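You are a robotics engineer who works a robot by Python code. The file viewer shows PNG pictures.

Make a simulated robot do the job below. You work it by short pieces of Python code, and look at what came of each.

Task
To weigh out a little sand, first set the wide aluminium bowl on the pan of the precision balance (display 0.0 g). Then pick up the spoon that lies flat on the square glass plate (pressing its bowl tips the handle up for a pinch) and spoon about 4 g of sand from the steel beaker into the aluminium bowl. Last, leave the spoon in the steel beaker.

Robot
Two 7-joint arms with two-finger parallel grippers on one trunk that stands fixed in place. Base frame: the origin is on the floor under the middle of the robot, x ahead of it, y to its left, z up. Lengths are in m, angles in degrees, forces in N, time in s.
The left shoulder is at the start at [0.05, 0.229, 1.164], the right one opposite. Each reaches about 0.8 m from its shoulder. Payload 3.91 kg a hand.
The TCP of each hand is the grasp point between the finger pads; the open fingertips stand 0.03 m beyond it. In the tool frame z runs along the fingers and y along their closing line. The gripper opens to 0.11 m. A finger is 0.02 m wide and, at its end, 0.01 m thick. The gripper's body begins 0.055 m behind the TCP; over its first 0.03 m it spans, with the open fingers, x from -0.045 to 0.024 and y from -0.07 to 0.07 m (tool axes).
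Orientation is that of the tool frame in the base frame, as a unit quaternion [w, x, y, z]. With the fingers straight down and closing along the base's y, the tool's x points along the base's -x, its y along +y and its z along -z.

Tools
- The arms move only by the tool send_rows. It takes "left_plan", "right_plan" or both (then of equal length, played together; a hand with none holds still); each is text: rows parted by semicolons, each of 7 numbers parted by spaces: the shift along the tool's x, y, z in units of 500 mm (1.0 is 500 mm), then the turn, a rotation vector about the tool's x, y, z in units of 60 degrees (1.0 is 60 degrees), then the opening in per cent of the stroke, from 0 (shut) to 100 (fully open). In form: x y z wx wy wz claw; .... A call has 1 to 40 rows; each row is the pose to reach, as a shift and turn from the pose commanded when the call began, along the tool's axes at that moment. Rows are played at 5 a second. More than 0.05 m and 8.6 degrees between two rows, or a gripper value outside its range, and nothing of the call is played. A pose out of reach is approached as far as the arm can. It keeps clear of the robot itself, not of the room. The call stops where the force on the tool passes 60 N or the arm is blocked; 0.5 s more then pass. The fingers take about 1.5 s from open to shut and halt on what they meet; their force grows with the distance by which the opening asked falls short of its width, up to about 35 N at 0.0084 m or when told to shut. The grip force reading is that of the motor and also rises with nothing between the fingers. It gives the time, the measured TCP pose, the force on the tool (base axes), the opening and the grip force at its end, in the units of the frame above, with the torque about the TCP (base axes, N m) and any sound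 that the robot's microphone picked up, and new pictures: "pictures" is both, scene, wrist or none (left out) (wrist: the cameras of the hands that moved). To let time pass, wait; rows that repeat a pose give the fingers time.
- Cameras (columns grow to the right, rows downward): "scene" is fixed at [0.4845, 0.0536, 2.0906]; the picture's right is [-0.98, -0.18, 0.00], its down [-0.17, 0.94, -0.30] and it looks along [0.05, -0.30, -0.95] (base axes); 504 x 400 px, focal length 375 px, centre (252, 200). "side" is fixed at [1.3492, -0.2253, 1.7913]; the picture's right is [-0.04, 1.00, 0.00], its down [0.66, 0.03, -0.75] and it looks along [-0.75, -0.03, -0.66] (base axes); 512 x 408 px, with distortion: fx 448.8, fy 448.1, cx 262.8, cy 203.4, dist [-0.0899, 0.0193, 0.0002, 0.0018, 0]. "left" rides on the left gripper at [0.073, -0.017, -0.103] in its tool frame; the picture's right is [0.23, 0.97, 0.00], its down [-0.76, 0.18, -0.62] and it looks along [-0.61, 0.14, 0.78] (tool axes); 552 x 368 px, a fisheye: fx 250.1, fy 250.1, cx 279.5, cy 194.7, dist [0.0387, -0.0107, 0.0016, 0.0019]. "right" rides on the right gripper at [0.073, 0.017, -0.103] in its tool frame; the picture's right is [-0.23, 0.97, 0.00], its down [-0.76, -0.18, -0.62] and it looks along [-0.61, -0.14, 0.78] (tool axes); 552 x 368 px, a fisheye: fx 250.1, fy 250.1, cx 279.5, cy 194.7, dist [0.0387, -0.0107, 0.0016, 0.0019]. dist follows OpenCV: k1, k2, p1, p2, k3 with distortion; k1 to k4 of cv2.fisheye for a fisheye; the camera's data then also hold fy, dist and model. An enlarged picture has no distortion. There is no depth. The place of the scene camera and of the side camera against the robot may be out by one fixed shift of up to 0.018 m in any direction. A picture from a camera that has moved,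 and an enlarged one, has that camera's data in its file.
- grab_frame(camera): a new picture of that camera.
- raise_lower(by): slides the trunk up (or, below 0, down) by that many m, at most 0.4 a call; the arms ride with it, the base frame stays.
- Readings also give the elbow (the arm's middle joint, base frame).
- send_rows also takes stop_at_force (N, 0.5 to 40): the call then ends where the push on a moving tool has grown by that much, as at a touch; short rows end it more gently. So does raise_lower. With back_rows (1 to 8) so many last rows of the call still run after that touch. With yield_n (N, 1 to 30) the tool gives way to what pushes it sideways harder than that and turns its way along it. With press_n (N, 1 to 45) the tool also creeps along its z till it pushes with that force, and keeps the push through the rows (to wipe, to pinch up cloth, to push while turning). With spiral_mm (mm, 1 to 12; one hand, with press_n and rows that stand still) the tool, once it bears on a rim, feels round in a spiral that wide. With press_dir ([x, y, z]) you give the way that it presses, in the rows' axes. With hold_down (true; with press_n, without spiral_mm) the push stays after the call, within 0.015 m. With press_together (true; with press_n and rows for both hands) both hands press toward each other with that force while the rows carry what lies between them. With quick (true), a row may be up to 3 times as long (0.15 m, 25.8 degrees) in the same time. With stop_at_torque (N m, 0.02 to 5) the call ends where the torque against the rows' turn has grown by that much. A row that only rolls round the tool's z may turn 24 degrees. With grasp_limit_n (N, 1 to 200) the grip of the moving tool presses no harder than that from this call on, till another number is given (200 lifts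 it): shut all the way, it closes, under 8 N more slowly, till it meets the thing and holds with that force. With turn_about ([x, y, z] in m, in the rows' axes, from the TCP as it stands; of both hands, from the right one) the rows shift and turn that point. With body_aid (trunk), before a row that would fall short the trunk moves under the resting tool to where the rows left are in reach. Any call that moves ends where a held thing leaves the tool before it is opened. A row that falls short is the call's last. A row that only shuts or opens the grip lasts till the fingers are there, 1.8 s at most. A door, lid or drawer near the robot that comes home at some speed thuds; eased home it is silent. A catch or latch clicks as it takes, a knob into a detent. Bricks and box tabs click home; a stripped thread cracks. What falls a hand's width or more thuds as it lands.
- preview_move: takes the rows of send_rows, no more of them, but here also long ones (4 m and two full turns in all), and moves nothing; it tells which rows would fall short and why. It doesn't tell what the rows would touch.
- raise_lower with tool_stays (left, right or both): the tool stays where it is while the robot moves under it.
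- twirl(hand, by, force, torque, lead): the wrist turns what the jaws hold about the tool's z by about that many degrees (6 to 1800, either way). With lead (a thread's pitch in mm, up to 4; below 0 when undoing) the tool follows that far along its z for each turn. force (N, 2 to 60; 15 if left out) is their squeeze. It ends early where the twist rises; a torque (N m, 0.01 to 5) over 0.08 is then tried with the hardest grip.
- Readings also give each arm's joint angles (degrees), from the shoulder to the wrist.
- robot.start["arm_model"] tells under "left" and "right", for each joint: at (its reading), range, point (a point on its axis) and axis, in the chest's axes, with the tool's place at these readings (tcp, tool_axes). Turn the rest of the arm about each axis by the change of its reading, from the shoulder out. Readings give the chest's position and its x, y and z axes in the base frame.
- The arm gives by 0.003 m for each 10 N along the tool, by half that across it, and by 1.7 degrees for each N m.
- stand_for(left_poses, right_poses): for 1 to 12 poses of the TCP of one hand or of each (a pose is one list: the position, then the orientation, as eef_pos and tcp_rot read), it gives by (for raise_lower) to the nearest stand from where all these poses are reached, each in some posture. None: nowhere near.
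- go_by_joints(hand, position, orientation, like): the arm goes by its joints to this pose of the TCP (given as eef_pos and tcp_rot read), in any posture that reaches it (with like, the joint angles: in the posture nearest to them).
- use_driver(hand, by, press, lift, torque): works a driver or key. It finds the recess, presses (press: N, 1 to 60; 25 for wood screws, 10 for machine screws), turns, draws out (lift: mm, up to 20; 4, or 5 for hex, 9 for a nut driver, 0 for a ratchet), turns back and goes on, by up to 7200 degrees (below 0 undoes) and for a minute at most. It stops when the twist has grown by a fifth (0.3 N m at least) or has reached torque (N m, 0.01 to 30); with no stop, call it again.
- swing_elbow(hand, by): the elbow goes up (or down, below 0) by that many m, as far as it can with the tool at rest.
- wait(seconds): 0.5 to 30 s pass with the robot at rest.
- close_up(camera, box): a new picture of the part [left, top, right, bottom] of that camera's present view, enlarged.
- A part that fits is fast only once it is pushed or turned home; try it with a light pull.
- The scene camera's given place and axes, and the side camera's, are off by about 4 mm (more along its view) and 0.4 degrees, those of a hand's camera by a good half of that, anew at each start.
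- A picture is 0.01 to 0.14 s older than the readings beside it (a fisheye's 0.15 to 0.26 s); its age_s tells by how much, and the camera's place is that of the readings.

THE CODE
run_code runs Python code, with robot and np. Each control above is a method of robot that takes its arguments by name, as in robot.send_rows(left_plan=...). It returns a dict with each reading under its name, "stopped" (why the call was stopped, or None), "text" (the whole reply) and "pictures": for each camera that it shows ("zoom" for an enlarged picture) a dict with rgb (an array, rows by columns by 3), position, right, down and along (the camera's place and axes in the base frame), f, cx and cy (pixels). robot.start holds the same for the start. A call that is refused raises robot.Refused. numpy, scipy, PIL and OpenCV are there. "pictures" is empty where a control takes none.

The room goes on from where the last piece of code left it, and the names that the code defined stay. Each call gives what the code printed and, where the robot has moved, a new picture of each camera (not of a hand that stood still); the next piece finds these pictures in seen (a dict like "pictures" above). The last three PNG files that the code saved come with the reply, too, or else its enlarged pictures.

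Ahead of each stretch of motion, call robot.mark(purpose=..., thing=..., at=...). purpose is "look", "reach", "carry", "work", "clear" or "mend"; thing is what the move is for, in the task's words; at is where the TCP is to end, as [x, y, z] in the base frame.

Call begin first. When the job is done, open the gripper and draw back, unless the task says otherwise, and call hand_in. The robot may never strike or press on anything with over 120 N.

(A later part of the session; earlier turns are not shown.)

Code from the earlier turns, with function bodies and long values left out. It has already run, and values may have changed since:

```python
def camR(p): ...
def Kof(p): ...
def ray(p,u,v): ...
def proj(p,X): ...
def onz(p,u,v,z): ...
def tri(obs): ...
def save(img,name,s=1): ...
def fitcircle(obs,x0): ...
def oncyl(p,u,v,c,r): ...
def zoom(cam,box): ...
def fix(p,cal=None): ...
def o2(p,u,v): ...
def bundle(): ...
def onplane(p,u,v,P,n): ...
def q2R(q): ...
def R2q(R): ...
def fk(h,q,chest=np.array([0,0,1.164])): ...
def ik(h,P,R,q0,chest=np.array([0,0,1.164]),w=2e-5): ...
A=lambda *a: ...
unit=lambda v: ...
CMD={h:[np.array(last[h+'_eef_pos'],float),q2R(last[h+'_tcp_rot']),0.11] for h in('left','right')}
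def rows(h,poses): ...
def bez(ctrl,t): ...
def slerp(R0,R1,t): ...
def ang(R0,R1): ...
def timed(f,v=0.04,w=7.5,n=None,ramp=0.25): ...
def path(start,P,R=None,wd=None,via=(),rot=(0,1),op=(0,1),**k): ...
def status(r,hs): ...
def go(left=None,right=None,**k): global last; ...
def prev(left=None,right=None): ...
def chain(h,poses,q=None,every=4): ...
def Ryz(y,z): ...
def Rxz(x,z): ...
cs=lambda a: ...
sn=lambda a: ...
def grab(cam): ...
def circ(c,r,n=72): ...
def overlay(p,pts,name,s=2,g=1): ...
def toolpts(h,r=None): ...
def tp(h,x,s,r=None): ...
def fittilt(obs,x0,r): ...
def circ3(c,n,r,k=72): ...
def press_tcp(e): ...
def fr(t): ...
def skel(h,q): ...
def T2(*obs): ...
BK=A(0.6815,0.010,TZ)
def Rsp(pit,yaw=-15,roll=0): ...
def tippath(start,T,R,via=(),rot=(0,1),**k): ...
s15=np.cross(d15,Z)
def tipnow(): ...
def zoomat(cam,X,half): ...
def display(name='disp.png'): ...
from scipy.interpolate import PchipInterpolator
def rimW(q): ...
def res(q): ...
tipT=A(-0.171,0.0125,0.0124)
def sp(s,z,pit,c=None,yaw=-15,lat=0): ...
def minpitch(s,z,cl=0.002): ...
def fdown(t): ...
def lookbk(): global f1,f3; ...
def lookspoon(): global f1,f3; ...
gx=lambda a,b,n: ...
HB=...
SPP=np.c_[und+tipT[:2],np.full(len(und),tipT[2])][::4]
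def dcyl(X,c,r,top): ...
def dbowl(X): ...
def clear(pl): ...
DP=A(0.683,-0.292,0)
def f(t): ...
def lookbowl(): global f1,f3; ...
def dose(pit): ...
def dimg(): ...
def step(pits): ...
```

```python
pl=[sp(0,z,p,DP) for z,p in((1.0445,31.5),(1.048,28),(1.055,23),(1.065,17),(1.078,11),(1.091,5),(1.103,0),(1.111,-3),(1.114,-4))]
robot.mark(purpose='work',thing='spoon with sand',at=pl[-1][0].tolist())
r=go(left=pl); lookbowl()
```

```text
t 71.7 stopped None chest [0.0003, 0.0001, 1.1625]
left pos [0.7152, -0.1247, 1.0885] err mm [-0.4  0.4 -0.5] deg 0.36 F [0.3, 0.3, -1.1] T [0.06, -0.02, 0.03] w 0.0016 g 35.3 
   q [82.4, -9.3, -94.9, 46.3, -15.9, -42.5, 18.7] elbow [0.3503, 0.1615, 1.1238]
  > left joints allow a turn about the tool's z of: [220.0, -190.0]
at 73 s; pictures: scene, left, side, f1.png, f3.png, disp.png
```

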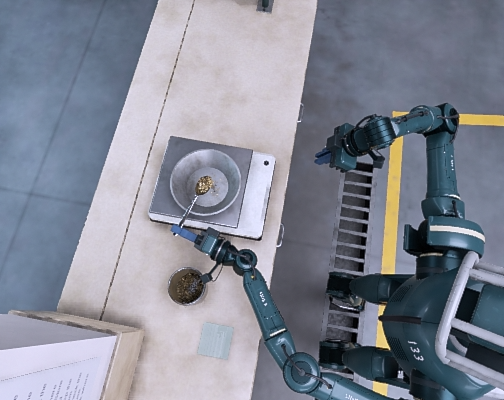

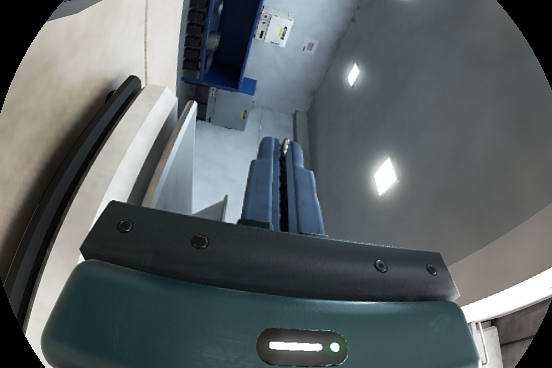

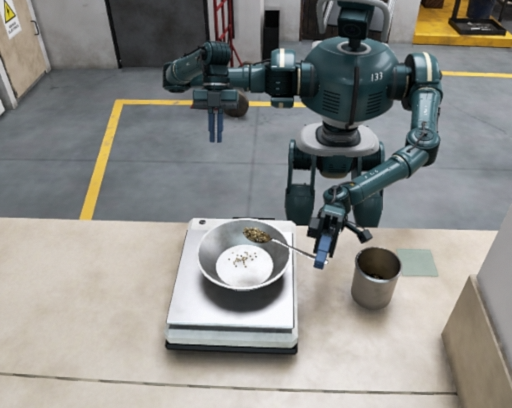

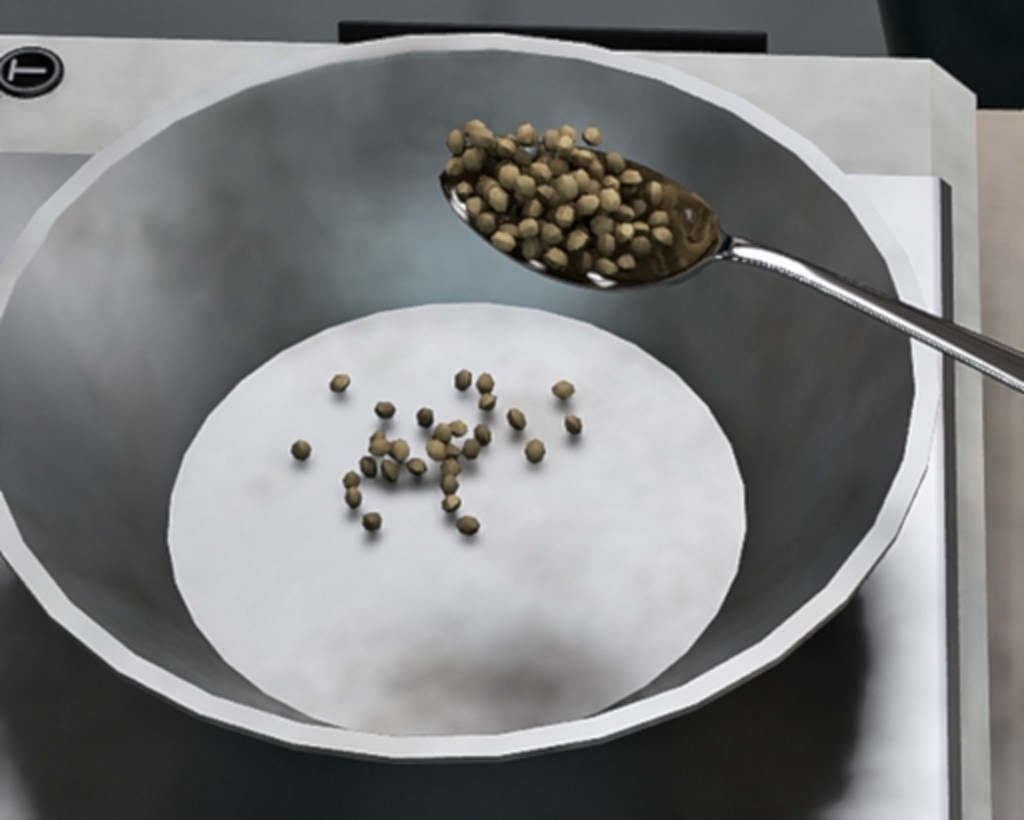

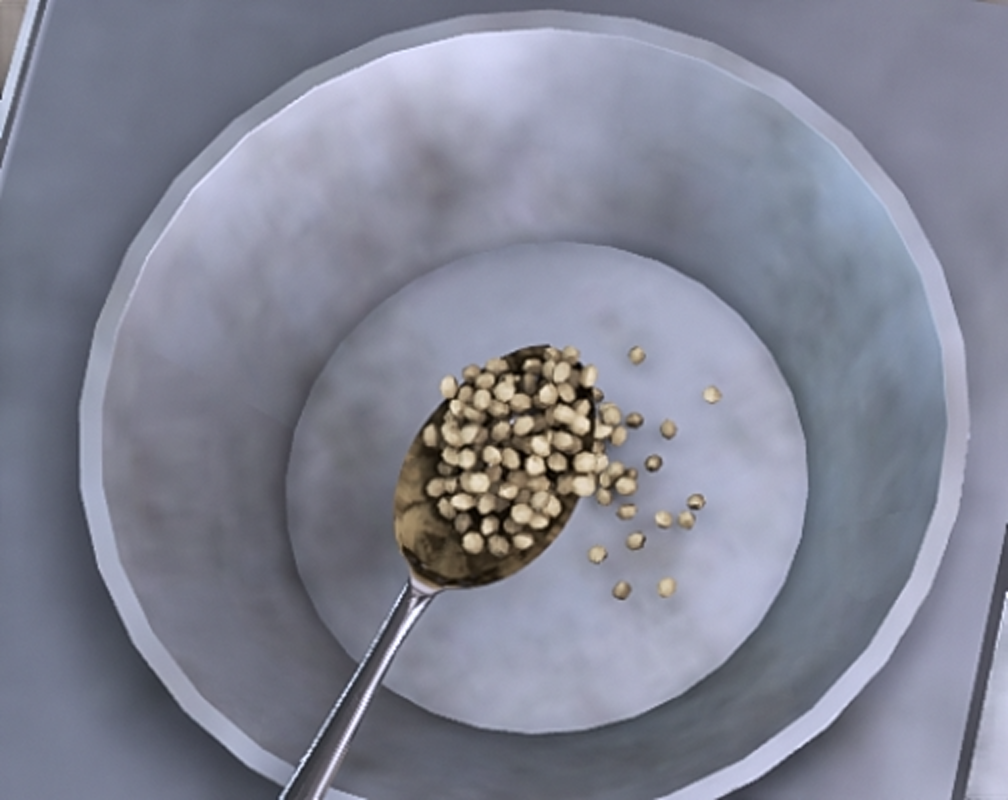

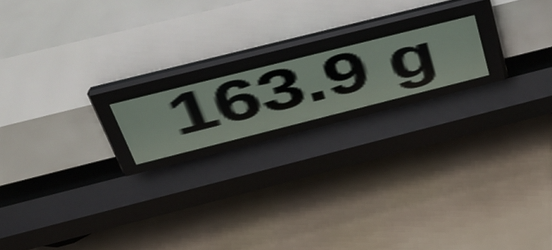

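```python
T0=CMD['left'][0]+CMD['left'][1]@tipT; T1=A(BK[0],BK[1],1.056)+s15*0.033
def f(t):
    T=bez([T0,T0+A(0,0.005,.06),A(.68,-.17,1.18),T1+A(0,-.01,.11),T1],t)
    pit=np.interp(t,[0,.2,.7,1],[-4,-5,-5,6]); R=Rsp(pit,-15,np.interp(t,[0,.2,1],[-3,1,1])); return T-R@tipT,R,0.0
pl=timed(f,v=0.026,w=3.5,ramp=.35)
cb=min(dcyl(P+HB@R.T,BK,.053,1.029) for P,R,_ in pl); cs_=min(dcyl(P+SPP@R.T,BK,.053,1.029) for P,R,_ in pl); print(cb,cs_,len(pl))
assert cb>0.02 and cs_>0.01
robot.mark(purpose='carry',thing='spoon',at=pl[-1][0].tolist())
r=go(left=pl); lookspoon(); display()
```

```text
0.029275094962653427 0.015090311957858926 20
t 77.1 stopped None chest [0.0006, 0.0001, 1.1627]
left pos [0.7053, 0.1477, 1.0625] err mm [0.2 0.8 0.8] deg 0.09 F [-0.9, -0.4, 0.0] T [0.09, -0.01, 0.04] w 0.0016 g 34.9 
   q [81.6, 36.8, -94.9, 83.3, -20.3, -33.7, 12.1] elbow [0.3064, 0.3981, 1.1267]
  > left joints allow a turn about the tool's z of: [230.0, -300.0]
at 78 s; pictures: scene, left, side, f1.png, f3.png, disp.png
```

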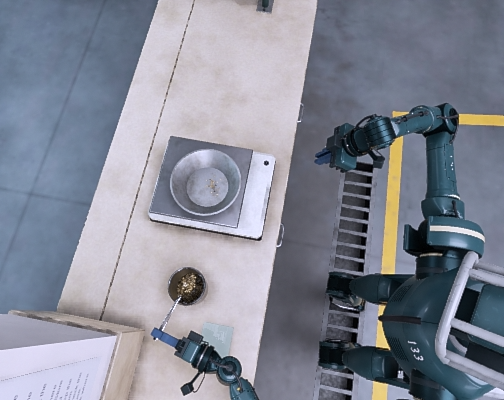

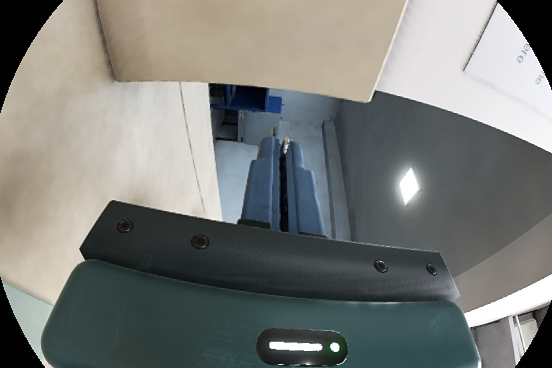

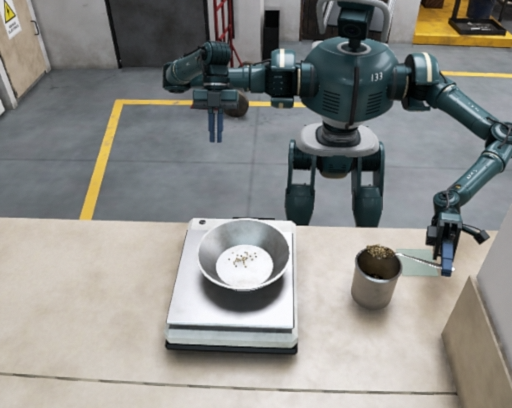

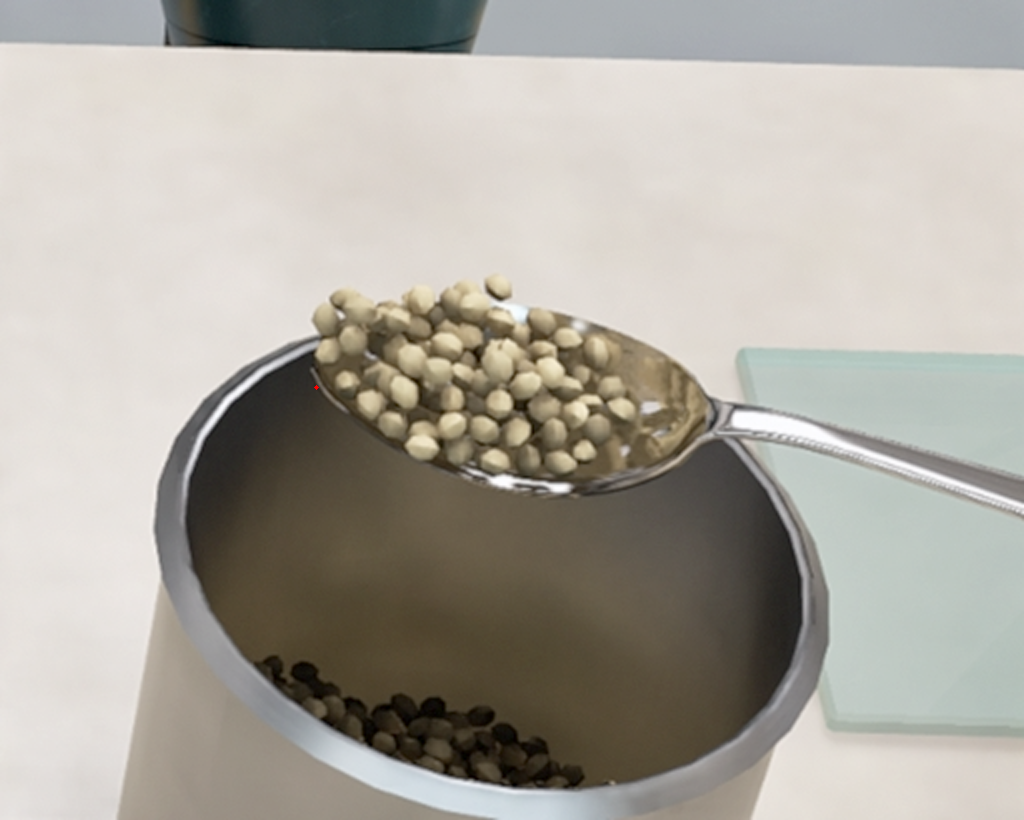

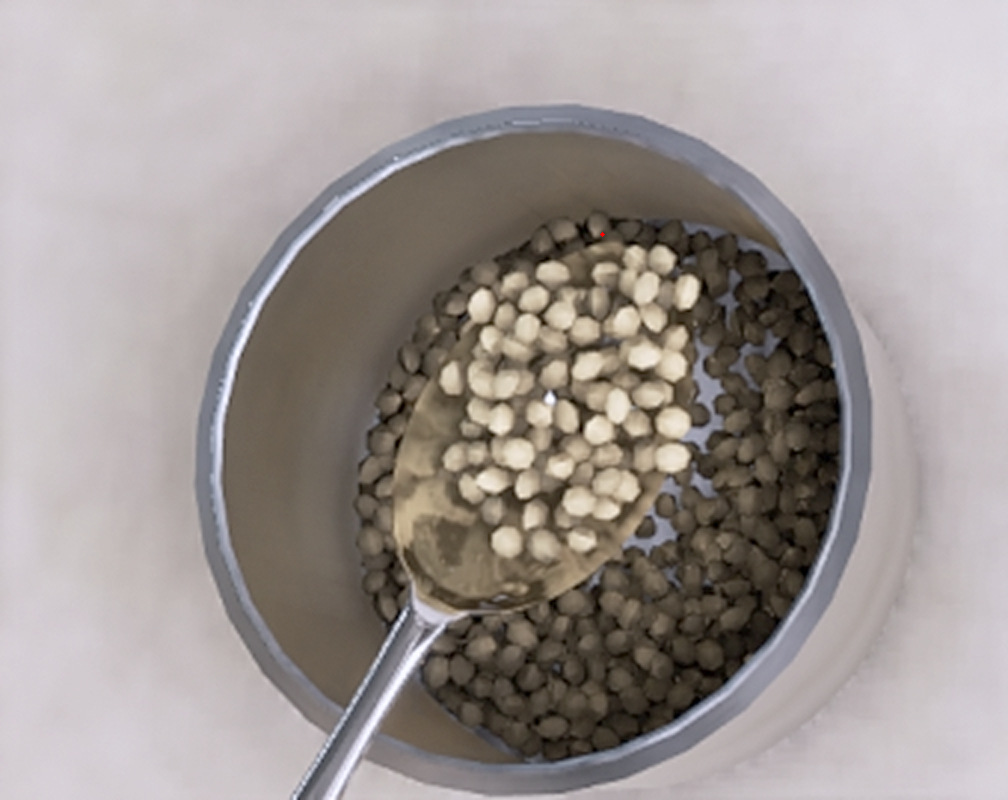

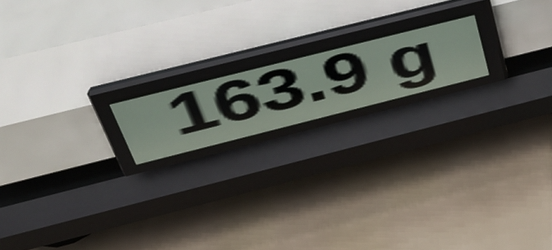

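```python
zk=[1.056,1.04,1.025,1.01,.995,.98,.96,.942]; sk=[.033,.034,.035,.036,.037,.038,.039,.039]
pk=[6]+[max(minpitch(s_,z_)+m,9) for s_,z_,m in zip(sk[1:],zk[1:],[3,3,3,2.5,2,1.5,1])]; print(pk)
PI=PchipInterpolator(np.linspace(0,1,8),np.c_[sk,zk,pk])
def f(t):
    s_,z_,p_=PI(t); R=Rsp(p_,-15,1-4*t); return A(BK[0],BK[1],z_)+s15*s_-R@tipT,R,0.0
pl=timed(f,v=0.015,w=4.5)
fin=[sp(.039,z_,minpitch(.039,z_)-.3) for z_ in(.938,.934,.931,.929,.9275,.9265)]
robot.mark(purpose='carry',thing='spoon',at=fin[-1][0].tolist())
r=go(left=pl)
if not r['stopped']: r=go(left=fin,stop_at_force=2.5)
print(tipnow()); lookbk()
```

```text
[6, 9, np.float64(9.75), np.float64(19.75), np.float64(28.75), np.float64(37.0), np.float64(46.0), np.float64(52.75)]
t 81.4 stopped None chest [0.0008, 0.0003, 1.1642]
left pos [0.6888, 0.0856, 1.0713] err mm [-0.8  0.2  1.1] deg 0.24 F [-0.4, -0.8, -0.4] T [-0.01, 0.0, -0.01] w 0.0016 g 34.8 
   q [91.6, 29.1, -110.7, 85.1, -22.8, -42.9, -20.5] elbow [0.3293, 0.363, 1.1647]
  > left joints allow a turn about the tool's z of: [180.0, -320.0]
t 83.0 stopped None chest [0.0008, 0.0002, 1.1642]
left pos [0.6875, 0.0767, 1.0616] err mm [ 0.1 -0.5 -0.2] deg 0.22 F [-0.3, -0.5, 0.3] T [-0.05, -0.03, 0.01] w 0.0016 g 34.5 
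   q [91.2, 27.6, -111.8, 84.5, -23.1, -44.1, -23.1] elbow [0.3326, 0.3558, 1.1611]
  > left joints allow a turn about the tool's z of: [180.0, -330.0]
[ 0.6718 -0.0286  0.9267]
at 83 s; pictures: scene, left, side, f1.png, f3.png
```

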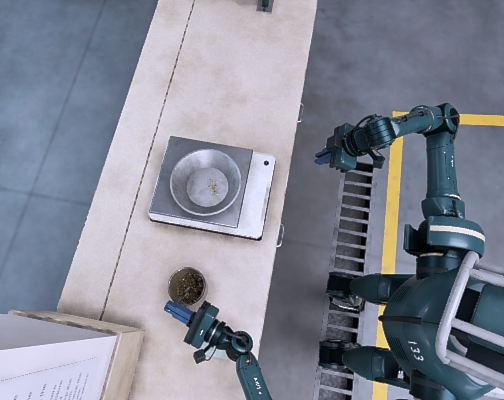

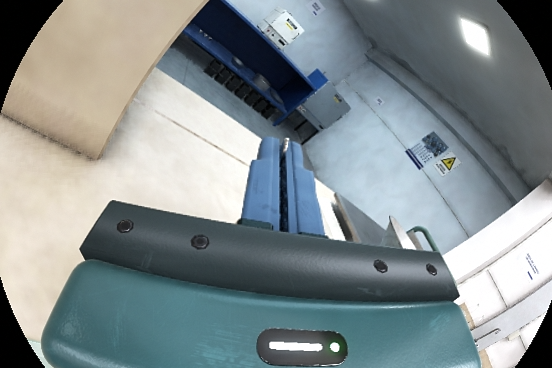

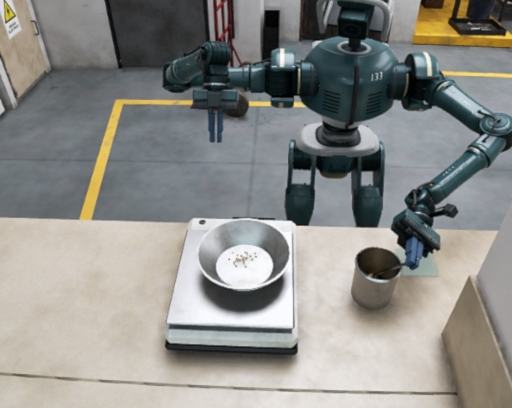

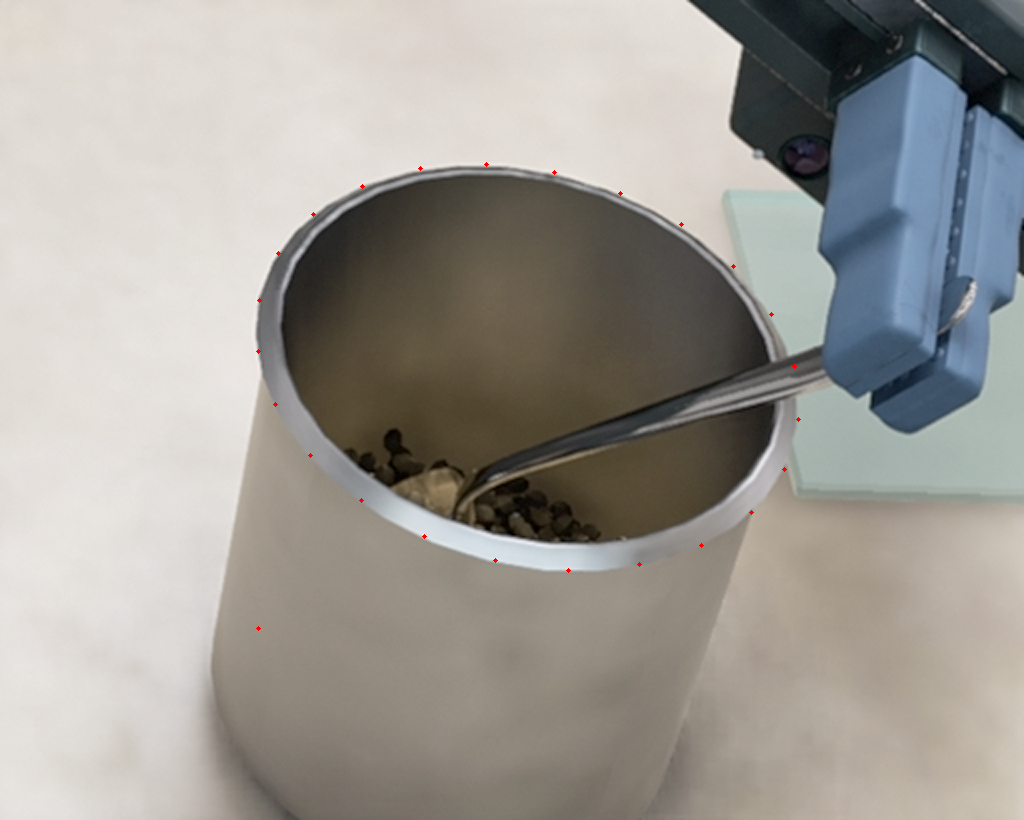

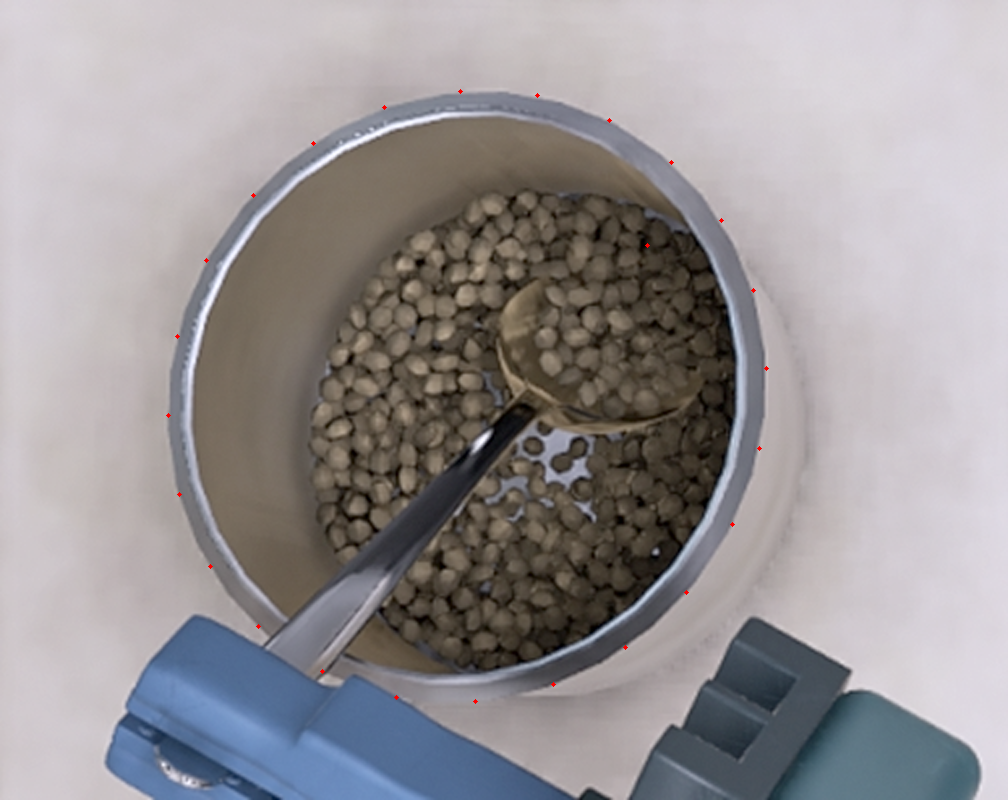

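```python
P0,R0,_=CMD['left']
Pe=A(0.57,0.17,1.19)
pl=[(P0,R0,0.028)]+path((P0,R0,0.028),Pe,R0,0.11,via=[P0+R0[:,0]*0.05-R0[:,2]*0.03],op=(0.45,1),v=0.03,ramp=.35)
for P,R,w in pl: print(R0.T@(P-P0),round(w,3))
Pr,Rr,wr=CMD['right']; pr=[(Pr,Rr,w) for w in np.linspace(0.02,0.11,len(pl))]
prev(left=pl,right=pr)
robot.mark(purpose='clear',thing='spoon',at=Pe.tolist())
r=go(left=pl,right=pr)
f1=zoom('side',[180,195,450,375]); f3=zoom('scene',[110,130,320,370])
overlay(f1,[],'f1.png'); overlay(f3,[],'f3.png'); display()
```

```text
[0. 0. 0.] 0.028
[ 0.0031  0.     -0.0019] 0.028
[ 0.0121  0.0004 -0.0079] 0.028
[ 0.0264  0.0017 -0.0188] 0.028
[ 0.0453  0.0044 -0.0352] 0.028
[ 0.0651  0.0083 -0.0541] 0.041
[ 0.0842  0.0127 -0.0737] 0.06
[ 0.1027  0.0176 -0.0937] 0.078
[ 0.119   0.0223 -0.1121] 0.092
[ 0.1305  0.0258 -0.1254] 0.102
[ 0.1374  0.0279 -0.1334] 0.108
[ 0.1396  0.0287 -0.1361] 0.11
[12, 12] every row is in reach
t 88.8 stopped None chest [0.0007, 0.0002, 1.1638]
left pos [0.5685, 0.1706, 1.1895] err mm [-1.5  0.6 -0.5] deg 0.36 F [0.9, 0.6, 0.3] T [0.0, 0.02, 0.03] w 0.1078 g 0.1 
   q [116.3, 55.2, -116.9, 120.2, -3.5, -44.8, -38.7] elbow [0.2273, 0.4727, 1.24]
right pos [0.3706, -0.3828, 1.1703] err mm [ 0.6 -2.8  0.3] deg 0.86 F [0.3, 0.3, -0.3] T [0.0, -0.01, -0.01] w 0.1094 g 0.1 
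   q [101.3, 87.9, -63.7, 123.4, 94.2, -97.4, 35.8] elbow [0.0779, -0.5385, 1.1778]
  > left joints allow a turn about the tool's z of: [160.0, -340.0]
  > right joints allow a turn about the tool's z of: [130.0, -200.0]
at 89 s; pictures: scene, right, left, side, f1.png, f3.png, disp.png
```

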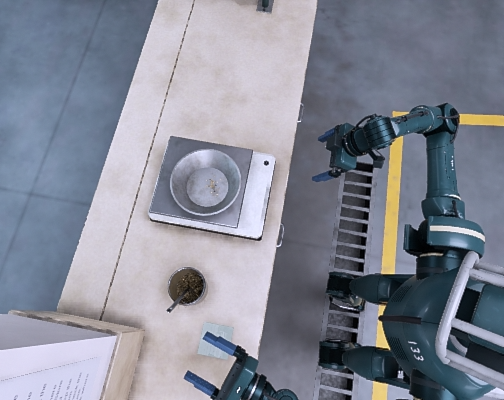

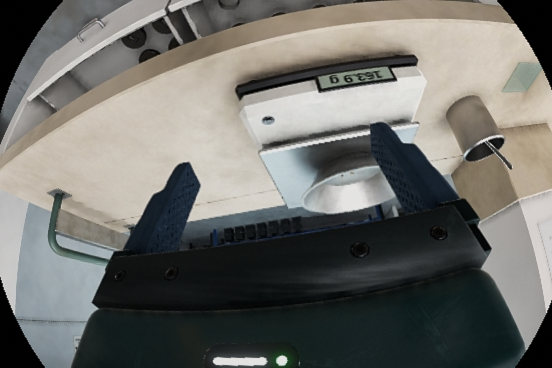

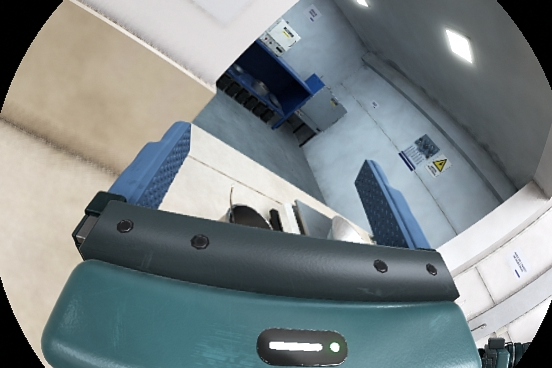

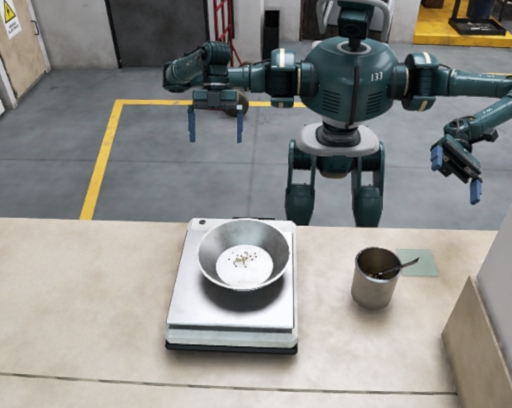

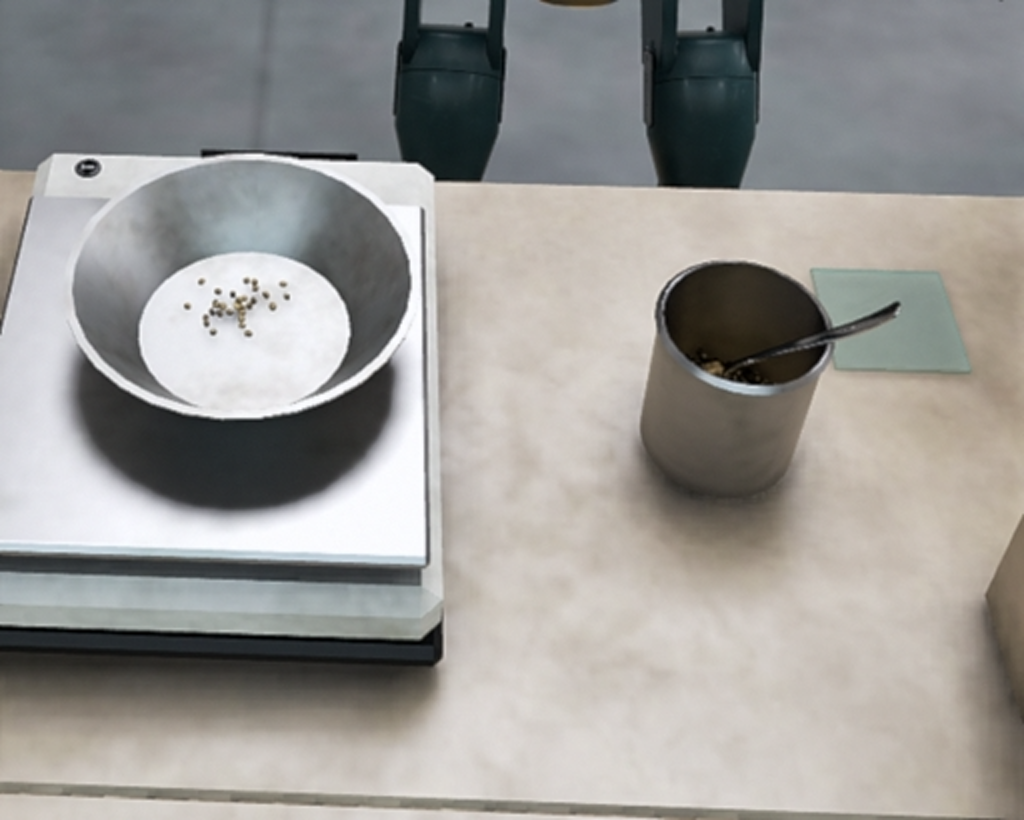

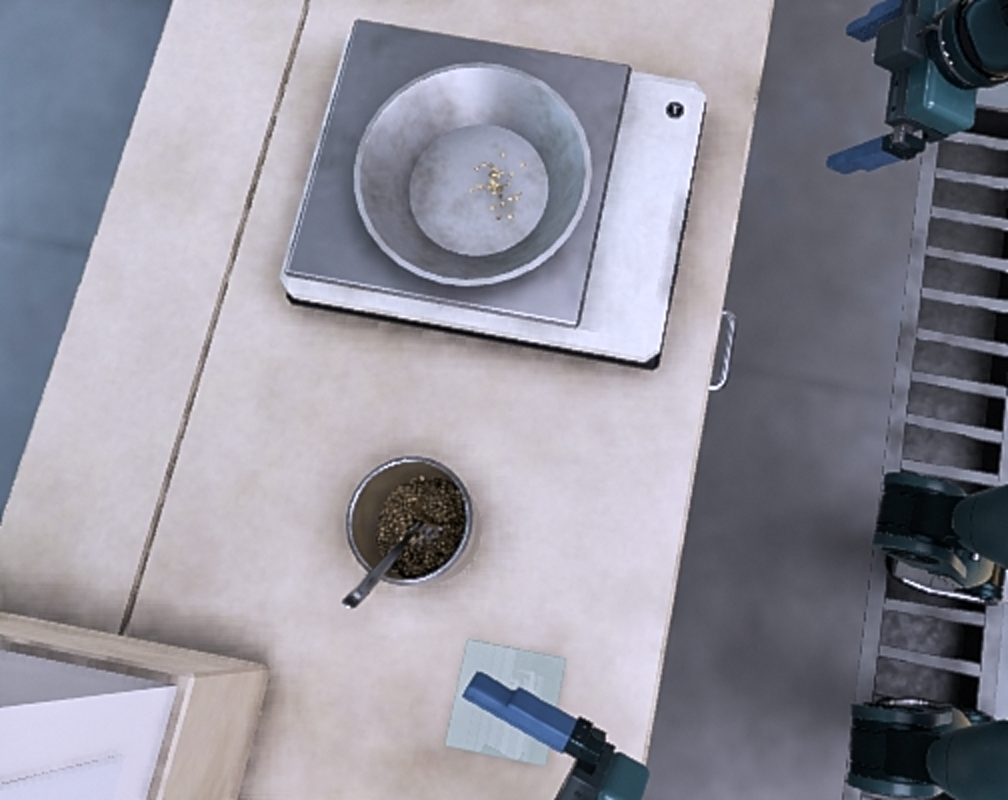

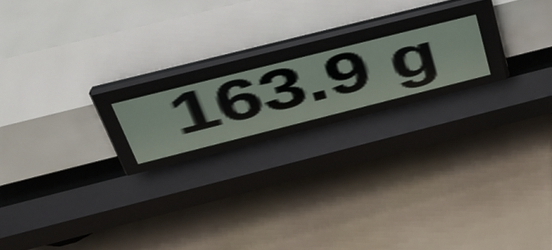

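Request:
hand_in()

```text
Handed in.
```

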